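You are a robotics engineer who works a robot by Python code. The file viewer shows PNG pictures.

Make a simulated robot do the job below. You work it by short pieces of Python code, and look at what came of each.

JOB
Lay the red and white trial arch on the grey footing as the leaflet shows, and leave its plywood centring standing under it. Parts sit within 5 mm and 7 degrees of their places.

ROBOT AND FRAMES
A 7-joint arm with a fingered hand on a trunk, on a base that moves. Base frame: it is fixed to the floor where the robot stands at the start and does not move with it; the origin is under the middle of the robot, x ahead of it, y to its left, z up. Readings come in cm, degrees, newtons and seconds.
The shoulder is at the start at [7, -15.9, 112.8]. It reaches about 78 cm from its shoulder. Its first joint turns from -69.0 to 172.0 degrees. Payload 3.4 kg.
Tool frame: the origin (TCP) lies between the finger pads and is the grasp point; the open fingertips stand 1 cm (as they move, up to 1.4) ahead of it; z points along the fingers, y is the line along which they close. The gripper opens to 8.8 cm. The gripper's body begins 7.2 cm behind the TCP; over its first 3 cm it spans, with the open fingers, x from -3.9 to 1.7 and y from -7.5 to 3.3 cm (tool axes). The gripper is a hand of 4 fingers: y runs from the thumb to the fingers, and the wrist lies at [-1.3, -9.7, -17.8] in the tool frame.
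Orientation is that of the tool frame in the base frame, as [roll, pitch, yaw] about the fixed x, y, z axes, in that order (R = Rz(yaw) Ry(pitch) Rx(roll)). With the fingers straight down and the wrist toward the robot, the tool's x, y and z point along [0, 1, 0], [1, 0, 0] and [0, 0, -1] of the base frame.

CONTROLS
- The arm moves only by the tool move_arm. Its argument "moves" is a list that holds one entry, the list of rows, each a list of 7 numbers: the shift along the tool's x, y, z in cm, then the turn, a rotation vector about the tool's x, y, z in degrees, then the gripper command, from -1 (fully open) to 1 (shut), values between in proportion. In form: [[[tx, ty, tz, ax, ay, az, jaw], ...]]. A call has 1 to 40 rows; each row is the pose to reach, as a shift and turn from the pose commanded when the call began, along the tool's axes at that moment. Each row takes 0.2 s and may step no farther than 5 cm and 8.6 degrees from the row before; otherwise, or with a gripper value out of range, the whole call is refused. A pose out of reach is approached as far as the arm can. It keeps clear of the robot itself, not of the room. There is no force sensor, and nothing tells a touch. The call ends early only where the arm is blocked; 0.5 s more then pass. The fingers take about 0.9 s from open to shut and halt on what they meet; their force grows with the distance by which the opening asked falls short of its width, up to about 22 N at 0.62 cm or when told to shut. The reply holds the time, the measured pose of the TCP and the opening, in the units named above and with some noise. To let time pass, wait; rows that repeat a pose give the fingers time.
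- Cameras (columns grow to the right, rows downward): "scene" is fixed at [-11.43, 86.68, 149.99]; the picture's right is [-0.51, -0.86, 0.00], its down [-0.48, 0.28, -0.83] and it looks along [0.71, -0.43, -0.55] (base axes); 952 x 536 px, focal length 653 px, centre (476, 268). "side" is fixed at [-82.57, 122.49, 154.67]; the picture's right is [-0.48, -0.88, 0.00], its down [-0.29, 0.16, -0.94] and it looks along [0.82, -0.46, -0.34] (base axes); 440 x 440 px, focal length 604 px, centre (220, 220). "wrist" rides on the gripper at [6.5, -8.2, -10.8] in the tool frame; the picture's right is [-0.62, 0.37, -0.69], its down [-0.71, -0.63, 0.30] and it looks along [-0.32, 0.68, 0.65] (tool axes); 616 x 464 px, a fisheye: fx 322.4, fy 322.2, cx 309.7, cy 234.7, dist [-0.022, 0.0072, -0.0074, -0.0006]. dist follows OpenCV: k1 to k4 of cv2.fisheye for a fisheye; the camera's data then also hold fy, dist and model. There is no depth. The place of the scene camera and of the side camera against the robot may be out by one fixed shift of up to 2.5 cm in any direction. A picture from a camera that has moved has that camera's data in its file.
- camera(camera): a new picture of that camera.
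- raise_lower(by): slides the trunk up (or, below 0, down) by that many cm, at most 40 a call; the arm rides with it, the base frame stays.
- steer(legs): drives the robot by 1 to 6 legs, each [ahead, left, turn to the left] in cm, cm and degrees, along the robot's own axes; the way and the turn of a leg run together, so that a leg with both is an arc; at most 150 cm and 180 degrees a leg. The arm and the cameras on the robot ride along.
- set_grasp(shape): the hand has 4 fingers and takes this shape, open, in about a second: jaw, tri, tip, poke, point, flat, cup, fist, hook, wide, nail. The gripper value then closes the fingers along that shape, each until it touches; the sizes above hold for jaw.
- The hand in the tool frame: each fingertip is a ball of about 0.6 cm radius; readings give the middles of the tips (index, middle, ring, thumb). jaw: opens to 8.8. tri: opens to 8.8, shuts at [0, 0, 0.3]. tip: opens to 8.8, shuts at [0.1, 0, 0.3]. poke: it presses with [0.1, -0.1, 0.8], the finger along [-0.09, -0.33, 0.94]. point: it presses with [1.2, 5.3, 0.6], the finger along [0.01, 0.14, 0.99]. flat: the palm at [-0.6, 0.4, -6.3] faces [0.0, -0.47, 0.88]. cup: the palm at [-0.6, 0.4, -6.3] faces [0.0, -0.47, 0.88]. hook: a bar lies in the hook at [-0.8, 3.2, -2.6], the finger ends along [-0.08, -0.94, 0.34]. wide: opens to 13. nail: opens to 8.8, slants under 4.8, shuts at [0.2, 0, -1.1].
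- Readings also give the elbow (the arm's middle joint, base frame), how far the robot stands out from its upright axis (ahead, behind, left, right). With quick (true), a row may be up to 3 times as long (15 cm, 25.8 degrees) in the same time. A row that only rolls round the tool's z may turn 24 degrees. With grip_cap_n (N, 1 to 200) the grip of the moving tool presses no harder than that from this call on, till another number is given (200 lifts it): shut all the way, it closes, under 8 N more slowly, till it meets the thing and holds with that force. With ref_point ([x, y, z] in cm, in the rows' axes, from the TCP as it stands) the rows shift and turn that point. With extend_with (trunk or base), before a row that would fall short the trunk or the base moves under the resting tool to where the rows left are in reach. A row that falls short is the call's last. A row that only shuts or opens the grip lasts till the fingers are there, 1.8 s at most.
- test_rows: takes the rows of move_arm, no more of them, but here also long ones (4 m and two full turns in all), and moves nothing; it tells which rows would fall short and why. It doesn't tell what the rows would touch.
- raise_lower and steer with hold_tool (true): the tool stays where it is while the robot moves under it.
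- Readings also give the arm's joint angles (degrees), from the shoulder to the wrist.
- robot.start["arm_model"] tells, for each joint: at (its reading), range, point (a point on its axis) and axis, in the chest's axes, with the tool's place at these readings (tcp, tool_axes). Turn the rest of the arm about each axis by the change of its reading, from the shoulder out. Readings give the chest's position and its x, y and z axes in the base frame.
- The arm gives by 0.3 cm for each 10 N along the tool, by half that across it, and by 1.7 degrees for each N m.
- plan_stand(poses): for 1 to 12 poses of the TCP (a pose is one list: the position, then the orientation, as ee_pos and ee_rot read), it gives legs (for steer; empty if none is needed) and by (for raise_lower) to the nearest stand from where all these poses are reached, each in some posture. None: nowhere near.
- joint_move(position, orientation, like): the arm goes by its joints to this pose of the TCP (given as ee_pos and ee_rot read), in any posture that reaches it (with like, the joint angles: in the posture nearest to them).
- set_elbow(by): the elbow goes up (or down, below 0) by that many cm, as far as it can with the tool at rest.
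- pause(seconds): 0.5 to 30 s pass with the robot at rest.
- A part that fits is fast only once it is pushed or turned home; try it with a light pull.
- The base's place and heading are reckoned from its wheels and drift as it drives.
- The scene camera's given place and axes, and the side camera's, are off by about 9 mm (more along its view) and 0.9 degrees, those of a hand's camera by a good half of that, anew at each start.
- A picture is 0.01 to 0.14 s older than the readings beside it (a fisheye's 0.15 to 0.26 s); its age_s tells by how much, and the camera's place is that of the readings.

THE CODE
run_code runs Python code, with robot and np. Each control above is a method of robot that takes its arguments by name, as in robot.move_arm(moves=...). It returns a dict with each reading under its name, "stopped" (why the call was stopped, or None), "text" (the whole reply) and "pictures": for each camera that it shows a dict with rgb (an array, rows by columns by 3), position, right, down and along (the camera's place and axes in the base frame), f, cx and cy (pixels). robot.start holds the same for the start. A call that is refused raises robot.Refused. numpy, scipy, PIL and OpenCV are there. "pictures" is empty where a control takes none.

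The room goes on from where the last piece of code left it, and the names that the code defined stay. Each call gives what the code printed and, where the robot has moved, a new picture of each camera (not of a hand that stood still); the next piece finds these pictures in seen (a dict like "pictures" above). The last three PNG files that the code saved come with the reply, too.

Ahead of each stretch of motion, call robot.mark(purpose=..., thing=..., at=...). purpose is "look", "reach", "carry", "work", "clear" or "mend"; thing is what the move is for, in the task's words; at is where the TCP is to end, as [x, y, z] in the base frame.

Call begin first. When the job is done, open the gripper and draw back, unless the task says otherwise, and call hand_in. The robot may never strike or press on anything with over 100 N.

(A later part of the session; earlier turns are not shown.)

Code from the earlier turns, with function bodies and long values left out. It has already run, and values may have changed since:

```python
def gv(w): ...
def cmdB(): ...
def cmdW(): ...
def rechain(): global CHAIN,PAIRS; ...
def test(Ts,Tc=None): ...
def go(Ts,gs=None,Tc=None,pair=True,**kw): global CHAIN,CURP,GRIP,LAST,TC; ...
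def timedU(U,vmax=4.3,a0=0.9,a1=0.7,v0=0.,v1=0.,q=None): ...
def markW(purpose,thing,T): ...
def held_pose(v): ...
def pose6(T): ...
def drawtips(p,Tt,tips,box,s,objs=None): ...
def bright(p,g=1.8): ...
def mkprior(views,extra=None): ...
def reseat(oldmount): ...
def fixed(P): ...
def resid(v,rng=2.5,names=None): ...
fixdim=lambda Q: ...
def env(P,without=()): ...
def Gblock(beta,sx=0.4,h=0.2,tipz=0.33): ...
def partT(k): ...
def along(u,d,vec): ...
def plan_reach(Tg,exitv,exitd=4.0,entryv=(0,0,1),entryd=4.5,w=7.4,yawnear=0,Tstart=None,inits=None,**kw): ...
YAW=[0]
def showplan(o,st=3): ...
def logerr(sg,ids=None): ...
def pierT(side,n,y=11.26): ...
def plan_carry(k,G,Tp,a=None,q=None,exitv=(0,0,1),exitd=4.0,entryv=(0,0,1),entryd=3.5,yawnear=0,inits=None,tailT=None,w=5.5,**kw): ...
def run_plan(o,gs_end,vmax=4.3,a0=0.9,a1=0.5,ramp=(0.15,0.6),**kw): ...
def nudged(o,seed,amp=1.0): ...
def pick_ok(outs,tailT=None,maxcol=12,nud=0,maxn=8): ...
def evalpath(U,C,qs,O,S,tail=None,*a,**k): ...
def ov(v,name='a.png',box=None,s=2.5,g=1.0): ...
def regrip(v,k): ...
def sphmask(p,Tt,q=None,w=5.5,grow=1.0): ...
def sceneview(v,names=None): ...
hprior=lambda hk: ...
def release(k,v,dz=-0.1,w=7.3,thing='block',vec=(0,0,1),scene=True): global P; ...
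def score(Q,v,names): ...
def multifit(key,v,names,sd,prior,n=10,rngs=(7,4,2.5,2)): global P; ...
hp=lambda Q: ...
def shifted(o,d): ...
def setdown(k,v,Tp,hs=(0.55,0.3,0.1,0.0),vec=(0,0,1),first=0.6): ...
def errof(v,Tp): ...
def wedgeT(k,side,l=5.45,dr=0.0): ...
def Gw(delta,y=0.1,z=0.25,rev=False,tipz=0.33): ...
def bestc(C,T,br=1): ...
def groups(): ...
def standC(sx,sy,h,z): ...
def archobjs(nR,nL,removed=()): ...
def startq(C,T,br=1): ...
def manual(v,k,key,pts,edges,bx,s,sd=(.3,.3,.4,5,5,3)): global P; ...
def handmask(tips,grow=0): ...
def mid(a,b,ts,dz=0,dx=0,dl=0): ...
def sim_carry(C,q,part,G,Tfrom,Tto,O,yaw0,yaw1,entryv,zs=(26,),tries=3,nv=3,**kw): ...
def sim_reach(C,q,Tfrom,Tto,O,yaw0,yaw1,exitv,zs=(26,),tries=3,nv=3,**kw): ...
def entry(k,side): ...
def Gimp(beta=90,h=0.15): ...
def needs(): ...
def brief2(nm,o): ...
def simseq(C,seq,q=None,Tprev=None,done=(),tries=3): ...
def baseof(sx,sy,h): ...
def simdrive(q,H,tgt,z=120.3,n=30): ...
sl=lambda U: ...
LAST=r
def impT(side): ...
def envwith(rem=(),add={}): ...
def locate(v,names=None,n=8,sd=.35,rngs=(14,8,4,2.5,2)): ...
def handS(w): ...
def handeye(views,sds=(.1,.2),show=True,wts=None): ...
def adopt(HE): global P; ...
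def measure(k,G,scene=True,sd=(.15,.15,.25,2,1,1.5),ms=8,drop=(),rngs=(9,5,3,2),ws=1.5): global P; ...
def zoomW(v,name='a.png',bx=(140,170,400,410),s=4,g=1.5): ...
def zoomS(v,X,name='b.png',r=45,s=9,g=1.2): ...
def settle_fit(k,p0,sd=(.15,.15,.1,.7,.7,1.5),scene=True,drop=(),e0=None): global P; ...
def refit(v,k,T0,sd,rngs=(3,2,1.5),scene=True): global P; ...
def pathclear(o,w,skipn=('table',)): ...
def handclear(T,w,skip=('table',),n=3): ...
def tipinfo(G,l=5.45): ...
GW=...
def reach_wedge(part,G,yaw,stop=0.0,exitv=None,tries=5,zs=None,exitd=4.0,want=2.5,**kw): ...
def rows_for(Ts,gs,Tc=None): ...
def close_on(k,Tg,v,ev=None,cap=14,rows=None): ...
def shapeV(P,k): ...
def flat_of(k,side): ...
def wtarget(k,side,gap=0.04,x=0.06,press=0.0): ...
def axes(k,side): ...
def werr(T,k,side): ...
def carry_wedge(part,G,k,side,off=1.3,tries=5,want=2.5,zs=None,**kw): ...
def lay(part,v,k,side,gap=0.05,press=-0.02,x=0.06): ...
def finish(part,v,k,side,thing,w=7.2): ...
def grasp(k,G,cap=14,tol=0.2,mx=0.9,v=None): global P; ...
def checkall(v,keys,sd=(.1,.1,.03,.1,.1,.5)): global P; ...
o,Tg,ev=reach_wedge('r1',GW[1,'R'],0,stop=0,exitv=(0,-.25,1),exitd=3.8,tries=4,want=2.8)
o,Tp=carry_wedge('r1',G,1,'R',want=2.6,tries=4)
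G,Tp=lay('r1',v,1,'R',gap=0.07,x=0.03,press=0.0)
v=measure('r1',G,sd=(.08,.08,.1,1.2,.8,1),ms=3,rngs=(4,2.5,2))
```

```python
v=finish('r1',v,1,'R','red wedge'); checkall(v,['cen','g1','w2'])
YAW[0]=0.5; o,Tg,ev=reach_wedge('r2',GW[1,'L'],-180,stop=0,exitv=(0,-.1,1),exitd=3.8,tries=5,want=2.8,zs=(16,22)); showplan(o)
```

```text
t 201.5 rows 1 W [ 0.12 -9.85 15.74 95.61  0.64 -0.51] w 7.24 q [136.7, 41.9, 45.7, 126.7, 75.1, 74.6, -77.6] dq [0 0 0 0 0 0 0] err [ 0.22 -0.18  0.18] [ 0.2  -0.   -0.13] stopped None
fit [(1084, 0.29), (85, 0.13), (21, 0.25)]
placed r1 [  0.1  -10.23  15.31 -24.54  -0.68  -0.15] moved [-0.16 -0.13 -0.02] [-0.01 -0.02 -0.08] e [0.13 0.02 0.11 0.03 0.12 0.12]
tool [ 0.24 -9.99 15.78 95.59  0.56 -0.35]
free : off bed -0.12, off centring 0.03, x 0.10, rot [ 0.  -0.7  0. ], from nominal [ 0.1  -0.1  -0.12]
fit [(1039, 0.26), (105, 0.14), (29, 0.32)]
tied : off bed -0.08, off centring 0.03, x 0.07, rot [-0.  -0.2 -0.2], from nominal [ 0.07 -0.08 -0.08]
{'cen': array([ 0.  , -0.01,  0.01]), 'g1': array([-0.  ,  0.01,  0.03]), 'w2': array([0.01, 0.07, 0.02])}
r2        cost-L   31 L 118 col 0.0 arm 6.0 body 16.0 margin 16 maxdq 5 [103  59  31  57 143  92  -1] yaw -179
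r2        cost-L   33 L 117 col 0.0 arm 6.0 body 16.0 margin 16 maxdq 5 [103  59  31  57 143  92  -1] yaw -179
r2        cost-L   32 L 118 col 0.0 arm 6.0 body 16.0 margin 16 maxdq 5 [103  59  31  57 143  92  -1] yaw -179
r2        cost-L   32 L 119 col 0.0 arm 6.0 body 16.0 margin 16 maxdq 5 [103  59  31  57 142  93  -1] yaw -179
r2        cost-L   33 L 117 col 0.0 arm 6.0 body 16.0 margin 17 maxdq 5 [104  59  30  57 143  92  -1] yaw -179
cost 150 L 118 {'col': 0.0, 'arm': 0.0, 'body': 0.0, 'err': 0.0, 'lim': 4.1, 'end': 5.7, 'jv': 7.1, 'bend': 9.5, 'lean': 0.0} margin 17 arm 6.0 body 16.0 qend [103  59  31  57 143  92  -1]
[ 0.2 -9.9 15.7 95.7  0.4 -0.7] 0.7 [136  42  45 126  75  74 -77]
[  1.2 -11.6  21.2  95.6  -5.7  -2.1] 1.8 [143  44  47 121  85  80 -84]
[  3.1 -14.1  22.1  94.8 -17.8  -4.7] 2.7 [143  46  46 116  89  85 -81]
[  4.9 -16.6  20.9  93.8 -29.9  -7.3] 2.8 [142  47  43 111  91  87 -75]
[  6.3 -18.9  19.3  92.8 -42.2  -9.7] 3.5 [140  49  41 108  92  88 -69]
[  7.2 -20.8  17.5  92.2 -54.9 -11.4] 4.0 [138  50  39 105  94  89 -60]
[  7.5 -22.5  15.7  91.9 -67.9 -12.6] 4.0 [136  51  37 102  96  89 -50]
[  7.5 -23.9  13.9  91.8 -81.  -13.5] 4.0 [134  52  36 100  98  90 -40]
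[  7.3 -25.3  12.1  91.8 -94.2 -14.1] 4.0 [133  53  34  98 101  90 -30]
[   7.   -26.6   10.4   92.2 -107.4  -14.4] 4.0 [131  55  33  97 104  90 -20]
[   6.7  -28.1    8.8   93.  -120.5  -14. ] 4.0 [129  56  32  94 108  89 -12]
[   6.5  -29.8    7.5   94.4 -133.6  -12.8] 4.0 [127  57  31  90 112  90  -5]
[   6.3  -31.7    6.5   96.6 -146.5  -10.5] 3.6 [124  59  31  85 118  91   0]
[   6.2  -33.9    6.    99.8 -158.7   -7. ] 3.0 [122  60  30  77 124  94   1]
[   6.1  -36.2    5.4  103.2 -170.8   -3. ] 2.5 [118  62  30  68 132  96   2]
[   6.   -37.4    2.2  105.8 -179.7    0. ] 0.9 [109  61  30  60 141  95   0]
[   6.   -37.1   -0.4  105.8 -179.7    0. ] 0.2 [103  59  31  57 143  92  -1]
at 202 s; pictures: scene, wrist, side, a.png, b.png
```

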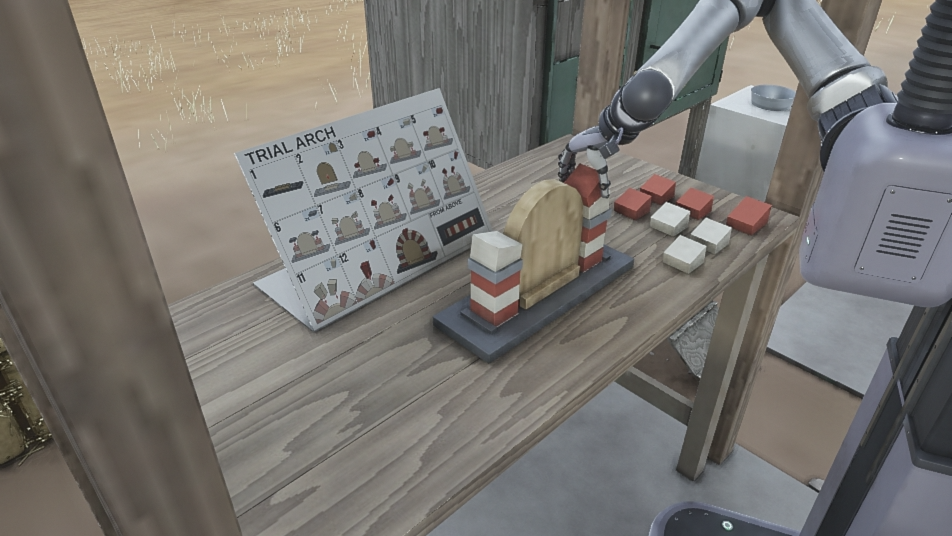

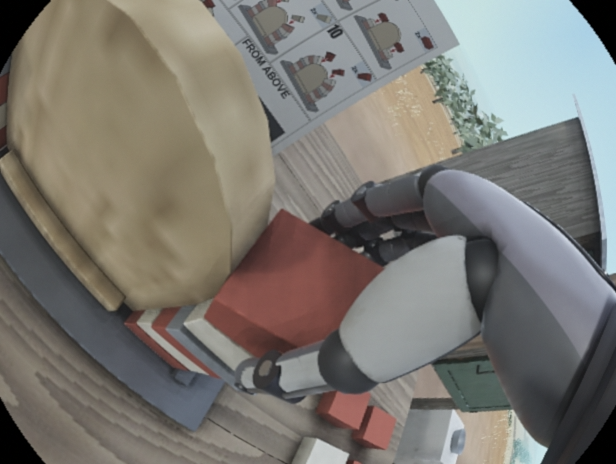

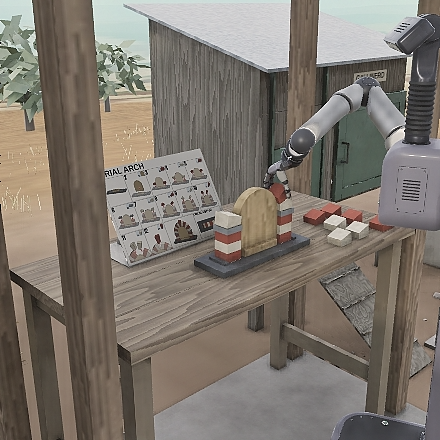

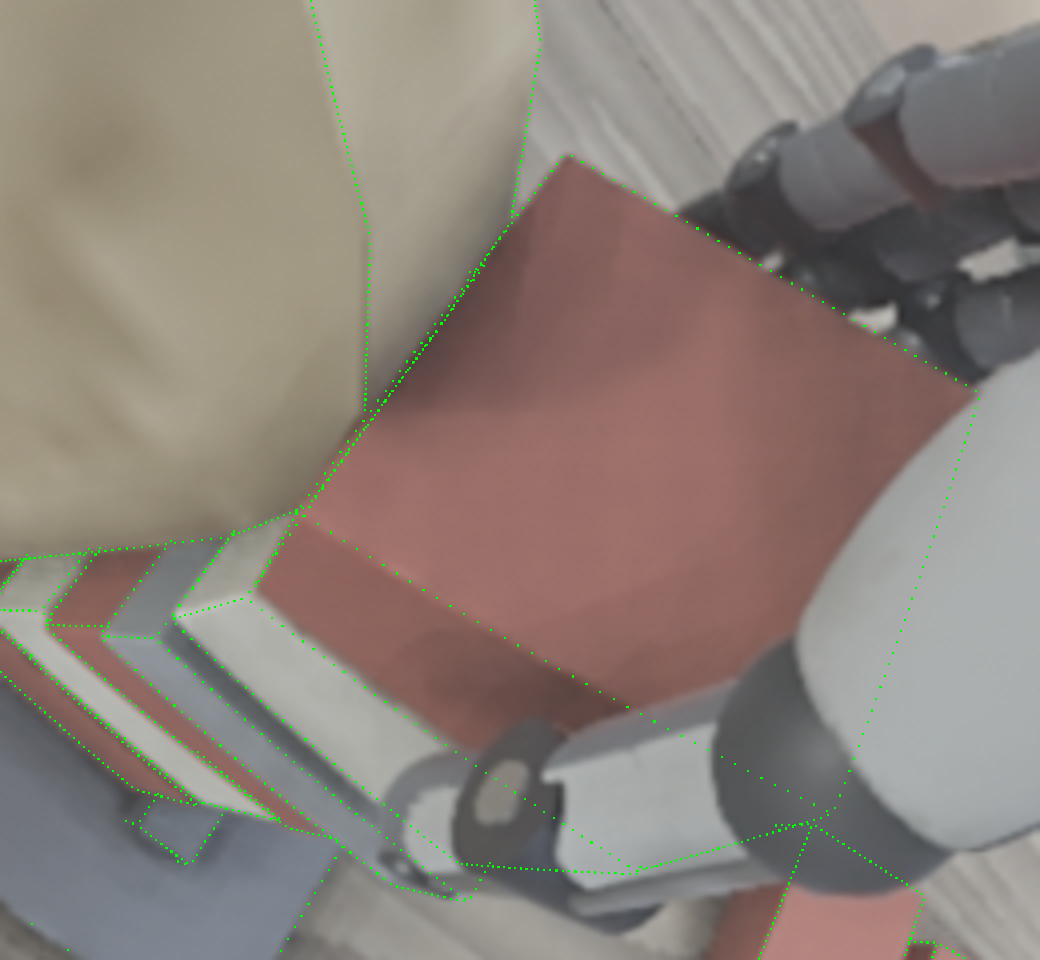

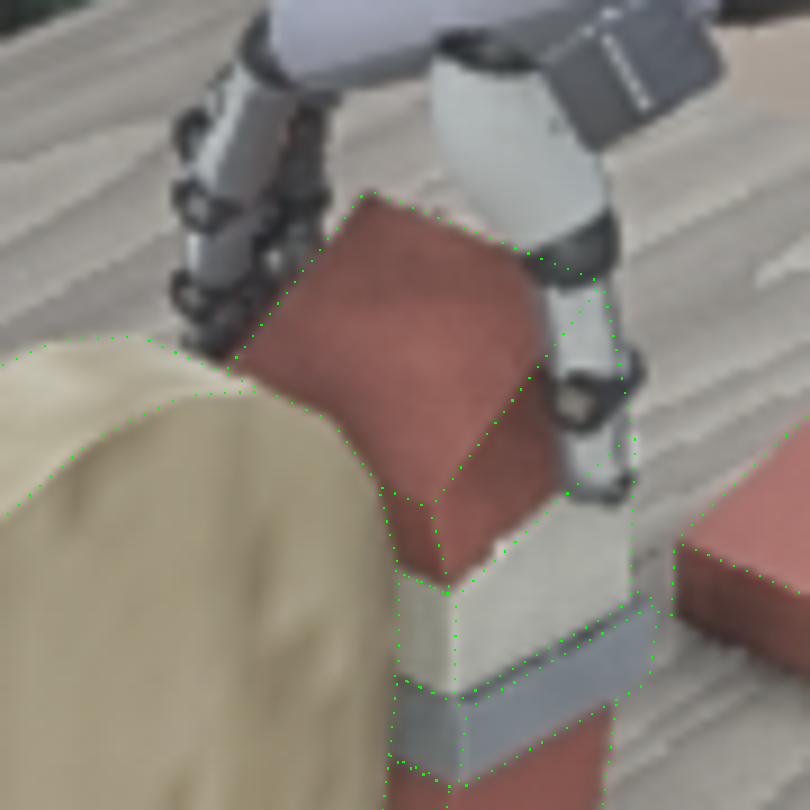

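```python
markW('reach','red wedge',Tg); run_plan(shifted(o,(0.1,0.05,0.0)),gv(7.4),vmax=4.5)
G=grasp('r2',GW[1,'L'])
o,Tp=carry_wedge('r2',G,1,'L',want=2.9,tries=4); showplan(o)
```

```text
t 208.5 rows 32 W [   5.95  -37.14   -0.31  105.99 -179.74    0.07] w 7.4 q [103.4, 60.2, 33.8, 58.4, 141.7, 93.5, -0.4] dq [ 0  1  1  0 -1  0  1] err [ 0.08  0.14 -0.08] [-0.04 -0.17  0.09] stopped None
e [ 0.14 -0.04  0.02  0.02 -0.12  0.02] [561, 561, 561, 561]
trim [ 0.11  0.03 -0.14]
t 210.1 rows 1 W [   5.99  -37.12   -0.36  106.   -179.75    0.05] w 4.94 q [103.3, 60.2, 33.8, 58.3, 141.7, 93.4, -0.5] dq [-1  0  0 -1  0  0  0] err [ 0.03 -0.12  0.13] [-0.05 -0.11  0.05] stopped None
held: slip [-0.06 -0.13 -0.04 -0.19 -0.04 -0.14] [64, 64, 63, 63, 63, 63, 61, 61] tips [[0.45, 3.12, 0.34], [-1.01, 3.12, 0.32], [-2.37, 3.2, 0.05], [0.16, -3.15, 0.23]] w 4.94
tips y/below/above [-1.19  0.13  1.3  -0.75] [1.35 1.76 2.36 1.49] [2.21 1.41 0.48 1.94]
r2        cost-L   24 L 126 col 0.0 arm 6.0 body 12.0 margin 17 maxdq 5 [123   5  56  89  87  70 -73] yaw 0
r2        cost-L   24 L 126 col 0.0 arm 6.0 body 12.3 margin 17 maxdq 5 [123   4  55  89  88  69 -73] yaw 0
r2        cost-L   23 L 127 col 0.0 arm 6.0 body 11.6 margin 17 maxdq 5 [124   4  55  89  88  69 -73] yaw 0
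r2        cost-L   25 L 126 col 0.0 arm 6.0 body 12.3 margin 17 maxdq 5 [123   5  55  89  88  70 -73] yaw 0
cost 150 L 126 {'col': 0.0, 'arm': 0.0, 'body': 0.0, 'err': 0.0, 'lim': 3.9, 'end': 1.0, 'jv': 7.0, 'bend': 8.4, 'lean': 0.0} margin 18 arm 6.0 body 12.0 qend [123   5  56  89  87  70 -73]
[   6.1  -37.1   -0.4  105.8 -179.7    0. ] -0.1 [103  60  33  58 141  93   0]
[   6.2  -35.5    4.7  104.3 -173.8   -1.7] 3.4 [115  61  31  66 135  97   3]
[   6.5  -32.7    6.6  101.5 -162.5   -4.9] 4.0 [120  57  30  74 130  95   2]
[   6.8  -29.8    8.2   98.7 -151.2   -8.1] 4.0 [124  54  30  80 126  94   0]
[   7.2  -26.9   10.    96.  -139.7  -11. ] 4.0 [127  50  31  84 122  93  -2]
[   7.7  -24.1   11.9   93.4 -128.2  -13.4] 4.0 [129  47  34  87 119  92  -6]
[   8.4  -21.4   14.    91.  -116.7  -15.3] 4.0 [130  44  36  88 116  91 -12]
[   9.2  -18.7   16.3   88.8 -105.1  -16.7] 4.0 [131  41  39  88 113  91 -19]
[  9.5 -15.8  18.5  87.2 -93.3 -17. ] 3.3 [132  37  42  87 112  91 -27]
[  9.2 -12.8  20.3  86.5 -81.5 -16.2] 3.0 [132  34  44  87 110  91 -35]
[  8.4  -9.6  21.9  86.3 -69.8 -14.7] 3.3 [132  30  47  86 109  91 -43]
[  7.2  -6.3  23.3  86.5 -58.2 -12.7] 2.9 [132  26  50  86 108  91 -50]
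[  5.7  -3.   24.5  87.1 -46.8 -10.2] 3.3 [133  21  53  85 106  90 -58]
[  4.2   0.3  25.4  87.8 -35.4  -7.6] 3.5 [133  17  56  85 104  89 -65]
[  2.8   3.8  25.8  88.4 -24.   -5. ] 3.6 [132  13  58  84 102  86 -71]
[  1.4   7.4  24.9  88.9 -12.7  -2.6] 3.6 [131   9  60  84  98  82 -76]
[ 0.5 10.8 21.2 89.2 -3.1 -0.7] 2.7 [127   5  59  85  93  75 -78]
[ 0.2 11.2 17.1 89.3 -0.2 -0.1] 0.8 [124   4  56  88  89  71 -75]
at 210 s; pictures: scene, wrist, side, b.png, a.png
```

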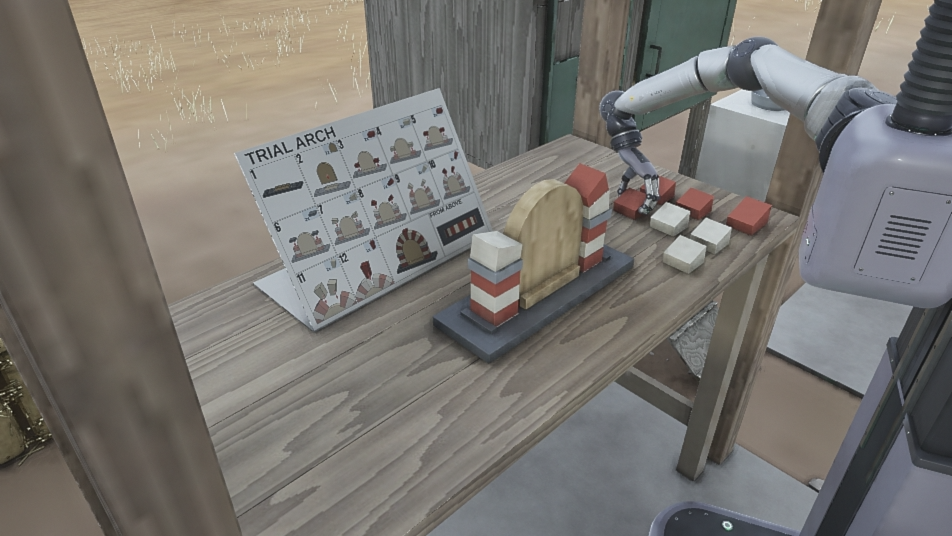

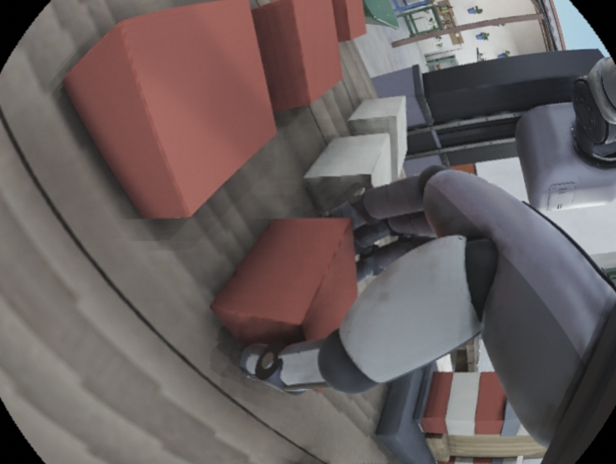

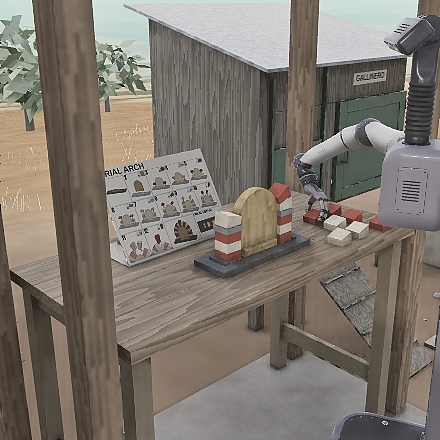

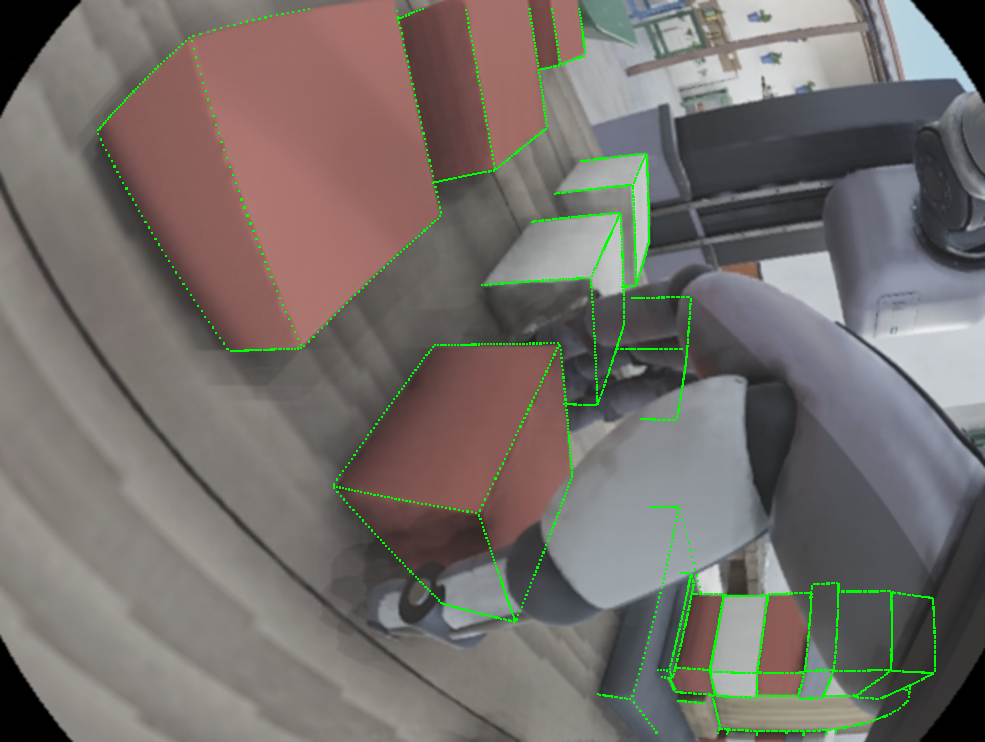

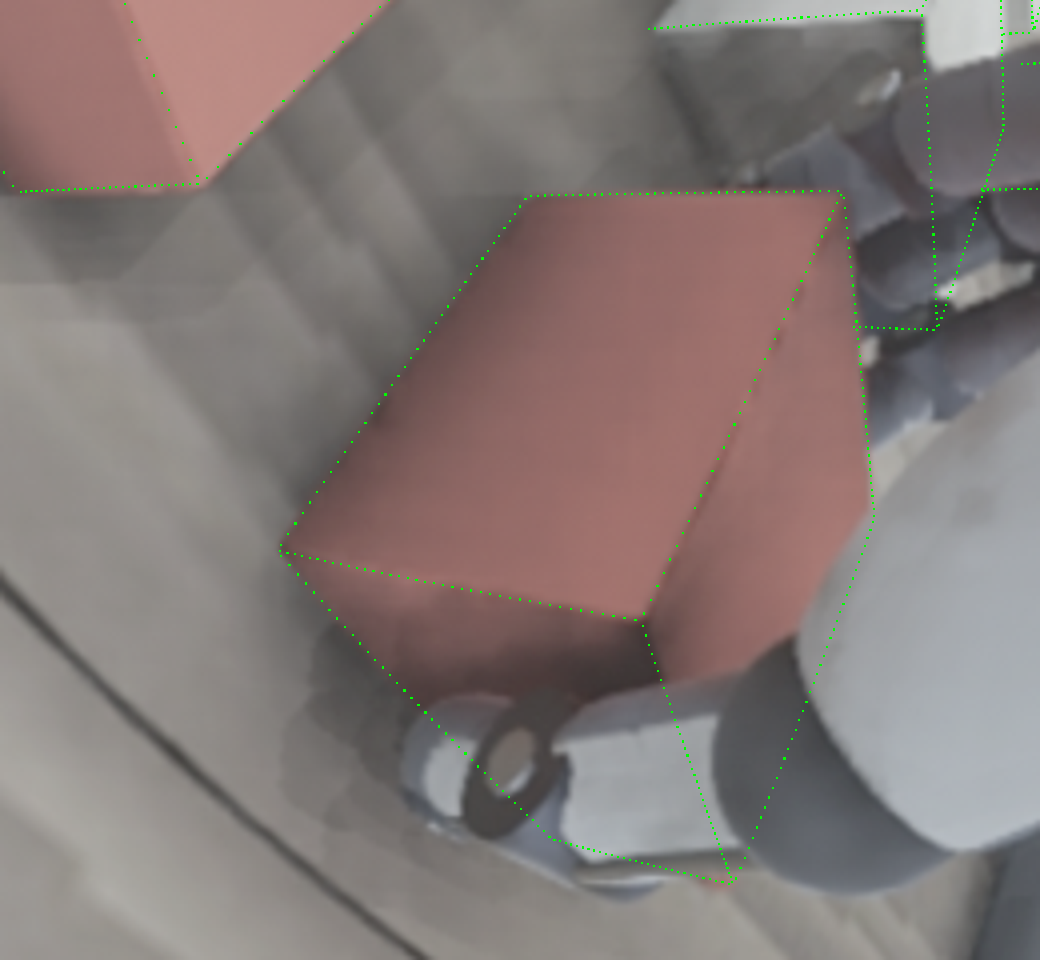

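```python
markW('carry','red wedge',Tp@G); run_plan(o,None,vmax=4.5,a0=0.7)
v=measure('r2',G,sd=(.15,.2,.25,3,1,1.5)); print(werr(held_pose(v),1,'L'),LAST['fingertips']); zoomW(v); zoomS(v,Tp[:3,3])
```

```text
t 216.9 rows 32 W [ 0.13 11.27 17.22 89.05 -0.15 -0.14] w 4.83 q [123.0, 6.1, 58.6, 88.5, 87.4, 72.5, -75.1] dq [ 0  0  1  0 -1  0  0] err [ 0.06 -0.1  -0.15] [ 0.02  0.29 -0.01] stopped None
wrist [  0.05  10.62  17.04  -1.1  -39.45 174.33] e [ 0.15 -0.12 -0.08  0.03 -0.02 -0.02] slip [ 0.02  0.1   0.01  0.66 -1.    1.11] [101, 101, 101, 101, 101, 101, 101, 91] [541, 541, 541, 541, 541]
fit [(1028, 0.27), (151, 0.22), (44, 0.31)]
both  [  0.09  10.61  16.97  -1.99 -39.73 174.45] sd [0.01 0.01 0.01 0.13 0.17 0.13]
off bed 1.38, off centring 1.11, x 0.09, rot [ 1.1 -1.  -1.3], from nominal [0.09 0.48 1.55] [[0.58, 3.01, 0.28], [-0.88, 3.04, 0.43], [-2.33, 3.06, -0.02], [0.13, -3.24, 0.23]]
at 217 s; pictures: scene, wrist, side, a.png, b.png
```

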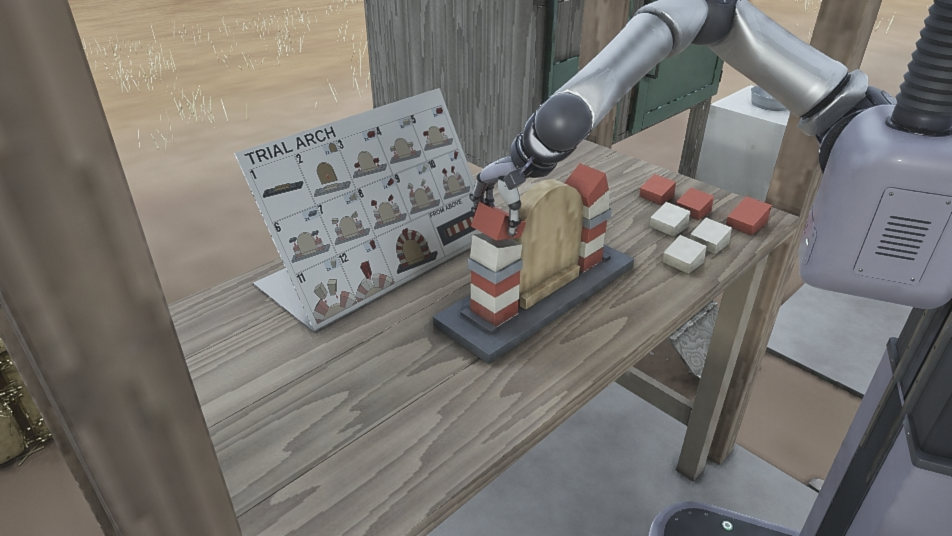

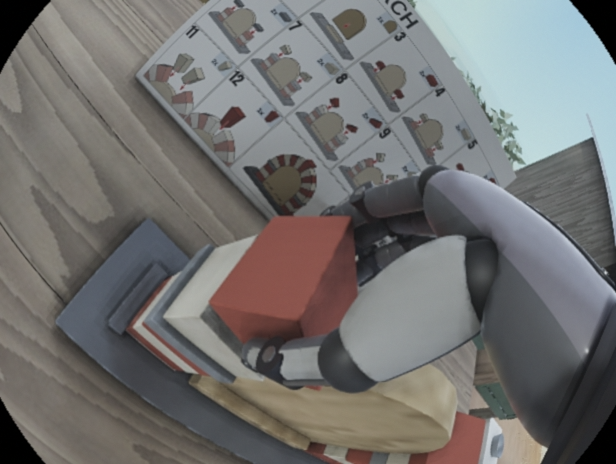

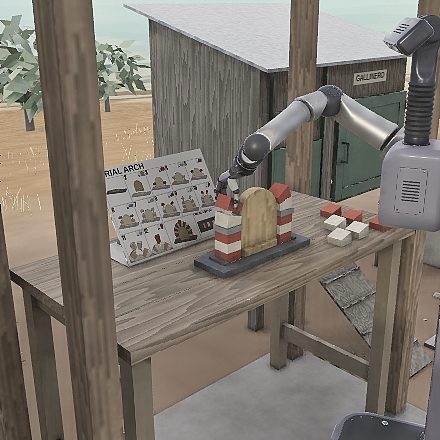

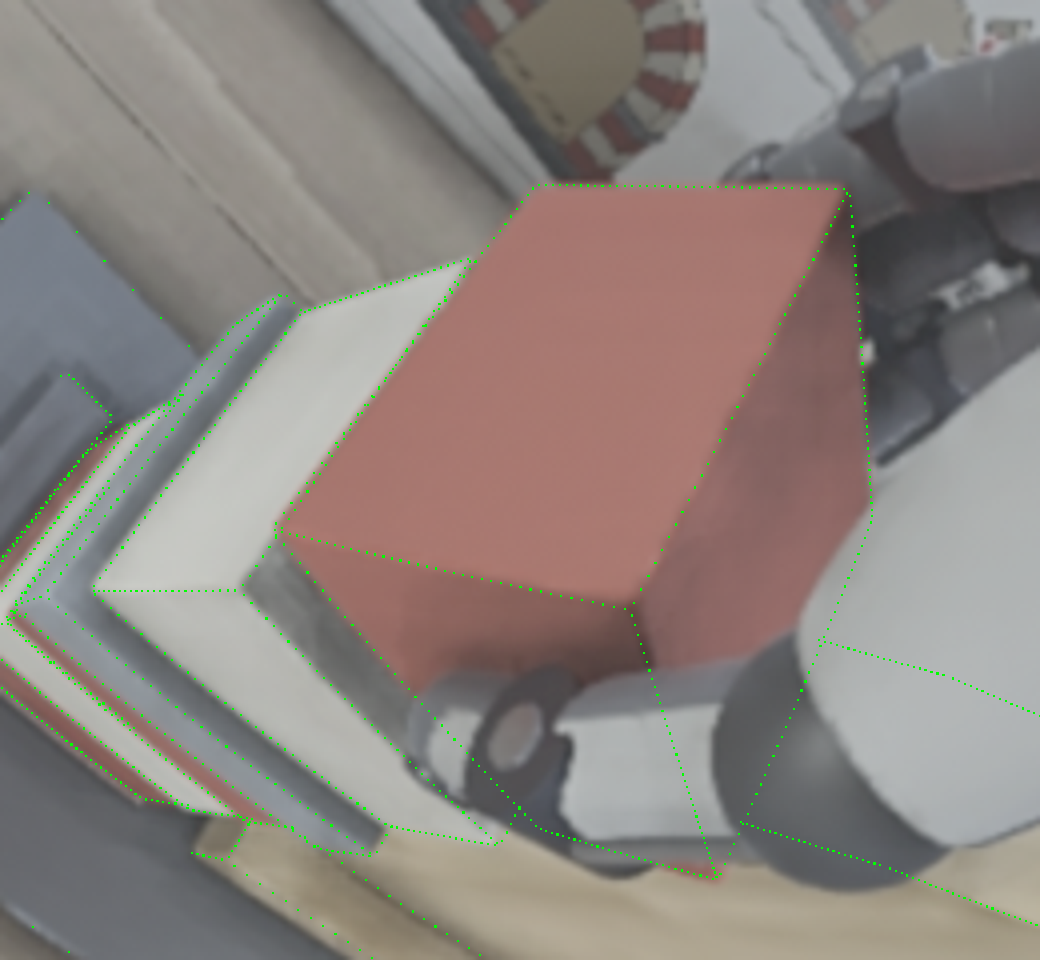

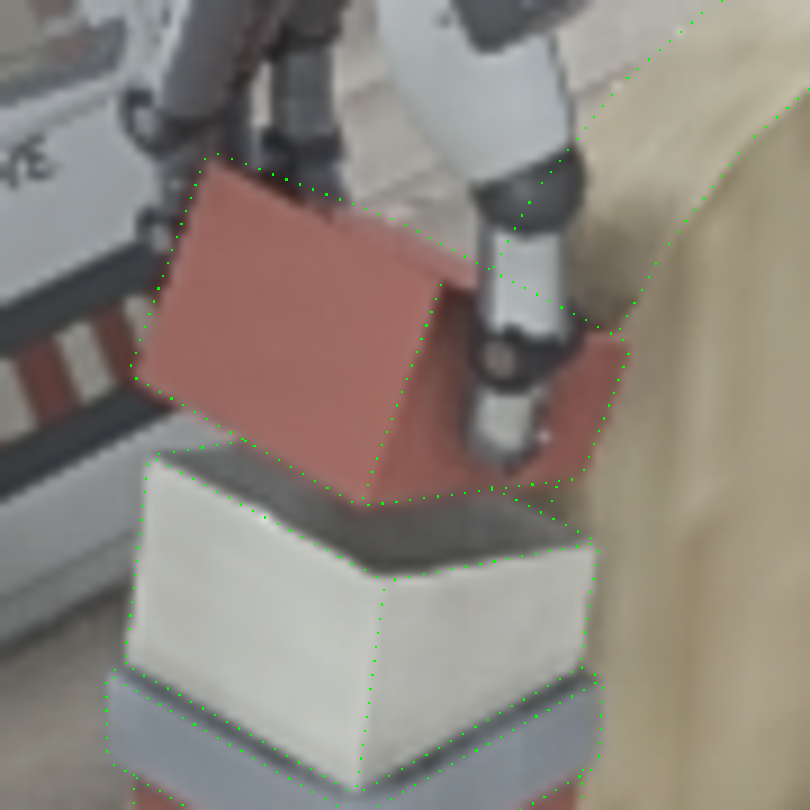

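```python
G,Tp=lay('r2',v,1,'L',gap=0.07,x=0.03,press=0.0)
v=measure('r2',G,sd=(.08,.08,.1,1.2,.8,1),ms=3,rngs=(4,2.5,2)); print(werr(held_pose(v),1,'L'),LAST['fingertips']); zoomW(v); zoomS(v,Tp[:3,3])
```

```text
t 218.1 rows 5 W [ 0.19 10.88 15.6  90.47  1.34 -0.87] w 4.83 q [121.7, 6.3, 57.7, 89.1, 86.7, 71.5, -76.3] dq [0 0 0 0 0 0 0] err [0.01 0.05 0.22] [-0.29 -0.3  -0.15] stopped None
wrist [   0.11   10.07   15.3     0.23   39.23 -175.65] e [ 0.17  0.03  0.02 -0.05 -0.11 -0.08] slip [-0.02  0.02 -0.02  0.92 -0.08  0.2 ] [100, 100, 100] [545, 545, 545, 545, 545]
fit [(1026, 0.29), (148, 0.21), (43, 0.2)]
both  [   0.09   10.08   15.35   -0.26   39.17 -175.67] sd [0.01 0.01 0.01 0.13 0.14 0.11]
off bed -0.02, off centring -0.05, x 0.09, rot [0.6 0.2 0. ], from nominal [ 0.09 -0.05 -0.07] [[0.58, 3.01, 0.28], [-0.88, 3.04, 0.43], [-2.33, 3.06, -0.02], [0.13, -3.24, 0.23]]
at 218 s; pictures: scene, wrist, side, a.png, b.png
```

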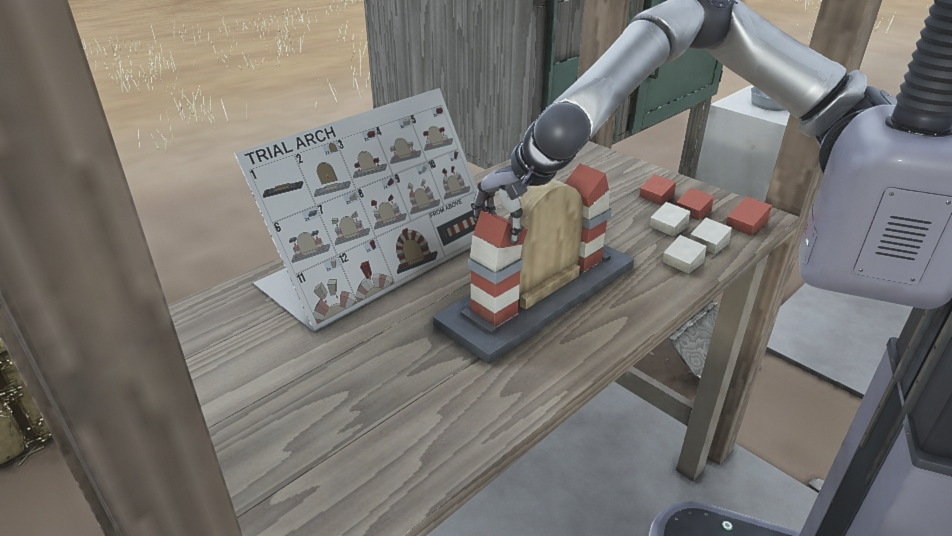

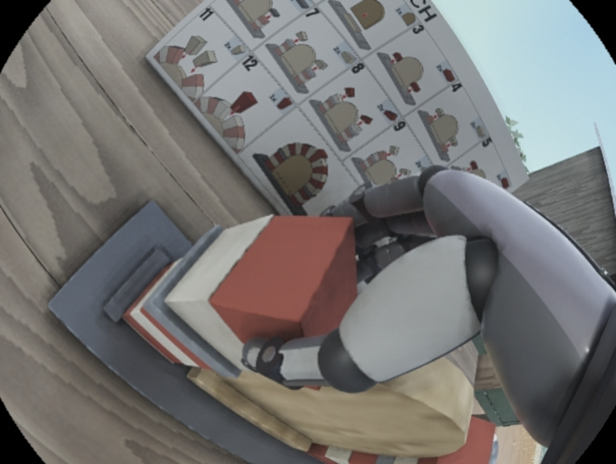

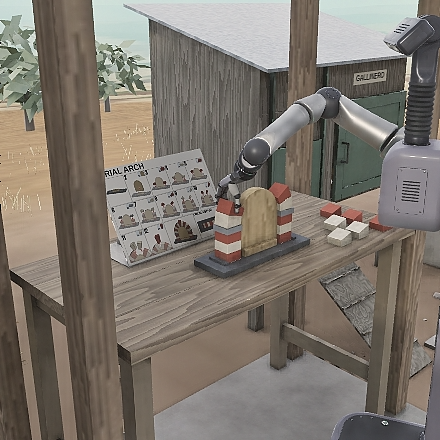

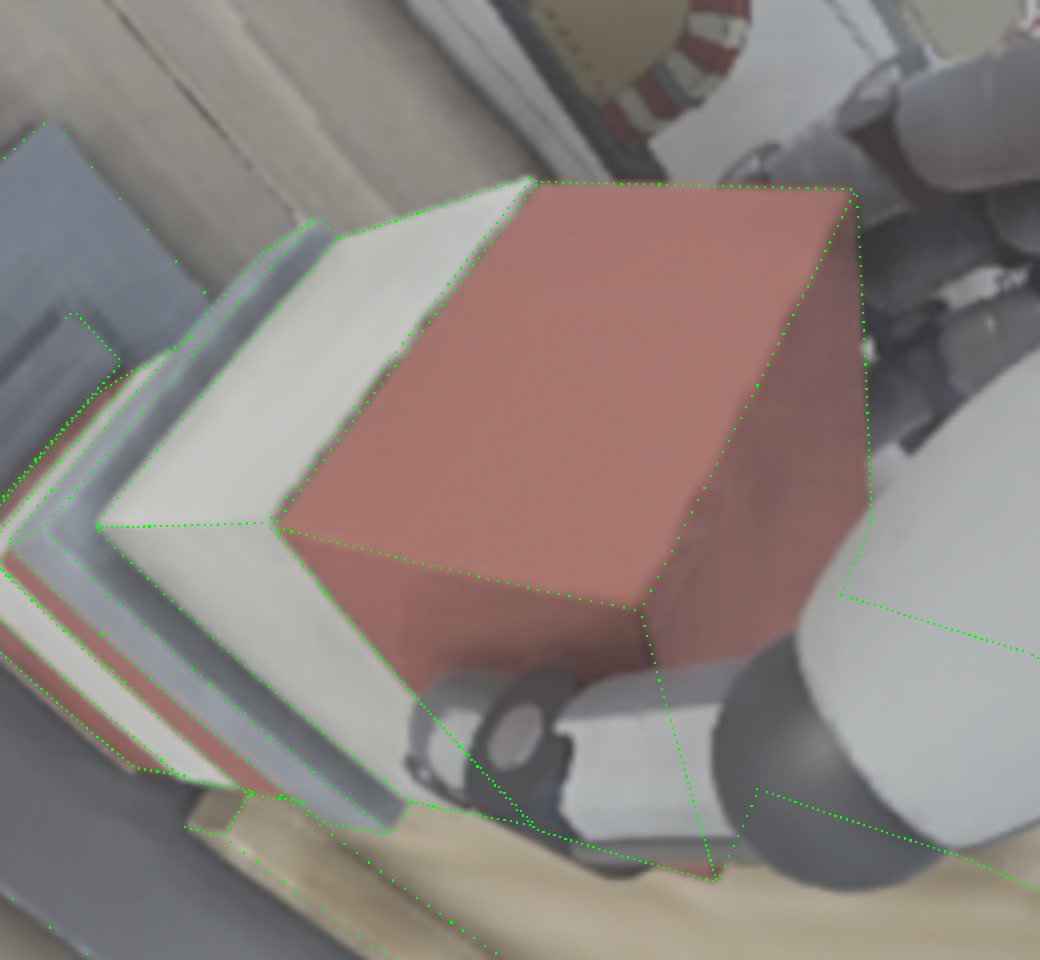

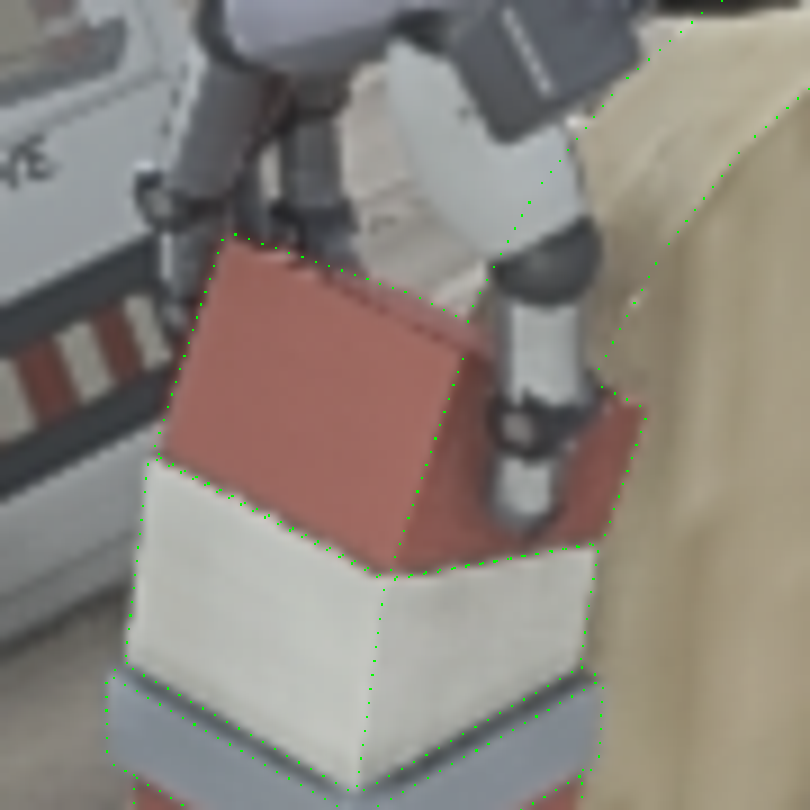

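```python
v=finish('r2',v,1,'L','red wedge'); checkall(v,['cen','g2','w3','r1','w2'])
YAW[0]=1.3; o,Tg,ev=reach_wedge('w4',GW[2,'L'],-180,stop=0,exitv=(0,.05,1),exitd=4.0,tries=5,want=2.9); showplan(o)
```

```text
t 219.5 rows 1 W [ 0.11 10.79 15.47 90.62  1.38 -1.04] w 7.19 q [121.6, 6.2, 57.7, 89.1, 86.8, 71.5, -76.3] dq [0 0 0 0 0 0 0] err [ 0.05 -0.12  0.22] [ 0.03 -0.18  0.03] stopped None
fit [(1031, 0.31), (124, 0.22), (23, 0.22)]
placed r2 [   0.09   10.07   15.3    -0.09   38.35 -175.18] moved [-0.44 -0.25  0.62] [-0.   -0.01 -0.05] e [ 0.14 -0.03  0.02 -0.01 -0.09  0.14]
tool [ 0.19 10.74 15.55 90.48  1.31 -1.06]
free : off bed -0.07, off centring -0.08, x 0.09, rot [ 0.2 -0.1  0.7], from nominal [ 0.09 -0.06 -0.13]
fit [(1017, 0.3), (160, 0.3), (34, 0.36)]
tied : off bed -0.04, off centring -0.07, x 0.06, rot [ 0.3 -0.2  0.2], from nominal [ 0.06 -0.07 -0.1 ]
{'cen': array([0.  , 0.01, 0.02]), 'g2': array([ 0.  , -0.02,  0.03]), 'w3': array([-0.03,  0.01,  0.04]), 'r1': array([ 0.02,  0.02, -0.02]), 'w2': array([ 0.1 , -0.06,  0.02])}
w4        cost-L   44 L 122 col 0.0 arm 6.0 body 9.6 margin 6 maxdq 8 [148  64 -11 117 142  59  14] yaw -179
w4        cost-L   44 L 122 col 0.0 arm 6.0 body 10.2 margin 6 maxdq 8 [148  64 -11 117 142  59  14] yaw -179
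w4        cost-L   44 L 122 col 0.0 arm 6.0 body 9.9 margin 6 maxdq 8 [148  64 -11 117 142  59  14] yaw -179
w4        cost-L   43 L 126 col 0.0 arm 6.0 body 13.3 margin 3 maxdq 9 [150  67 -10 117 139  61  17] yaw -179
w4        cost-L   45 L 127 col 0.0 arm 6.0 body 12.6 margin 7 maxdq 8 [148  63 -11 117 143  59  14] yaw -179
cost 166 L 122 {'col': 0.0, 'arm': 0.0, 'body': 0.0, 'err': 0.0, 'lim': 9.5, 'end': 5.8, 'jv': 9.5, 'bend': 8.0, 'lean': 0.0} margin 7 arm 6.0 body 9.6 qend [148  64 -11 117 142  59  14]
[ 0.2 10.8 15.5 90.4  1.1 -1.1] 0.4 [121   6  57  88  86  71 -76]
[-0.6  9.4 21.  90.4 -4.5 -0.7] 2.4 [127   8  60  89  92  78 -75]
[ -2.1   6.4  23.7  90.5 -15.5   0.1] 3.5 [132   9  61  93  97  86 -67]
[ -3.6   3.3  24.1  91.1 -27.2   0.8] 3.6 [135  10  60  96 102  92 -56]
[ -5.1   0.2  23.5  92.  -39.    1.4] 3.1 [137  10  58 100 109  96 -46]
[ -6.6  -2.8  22.2  93.1 -50.7   1.9] 3.3 [140  10  54 103 116  97 -36]
[ -7.9  -5.8  20.8  93.9 -62.5   2.3] 3.4 [142  11  49 107 123  96 -27]
[ -8.8  -8.8  19.2  94.3 -74.2   2.4] 3.9 [143  12  44 110 129  94 -19]
[ -9.1 -12.   17.2  94.1 -85.8   2.2] 4.0 [143  16  39 114 132  91 -11]
[ -9.1 -14.7  15.2  94.4 -97.6   1.8] 4.0 [142  19  33 116 134  88  -4]
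[  -9.4  -17.1   13.5   96.1 -109.8    1.5] 3.1 [142  24  28 116 137  86   0]
[  -9.8  -19.3   11.9   98.4 -122.1    1.2] 3.3 [142  29  23 117 139  83   4]
[ -10.2  -21.4   10.4  101.1 -134.3    0.9] 4.0 [143  36  17 117 142  81   7]
[ -10.7  -23.4    9.   104.  -146.6    0.7] 4.0 [145  43  10 118 143  78  11]
[ -11.2  -25.3    7.5  106.8 -158.9    0.4] 4.0 [150  52   2 119 143  75  14]
[ -11.7  -27.2    5.8  109.7 -171.1    0.2] 2.8 [158  58 -10 120 143  70  15]
[ -12.1  -28.1    2.   111.8 -179.9    0. ] 0.9 [157  61 -17 119 145  62  13]
[ -12.1  -27.7   -0.5  111.8 -179.9    0. ] 0.1 [148  64 -11 117 142  59  14]
at 220 s; pictures: scene, wrist, side, a.png, b.png
```

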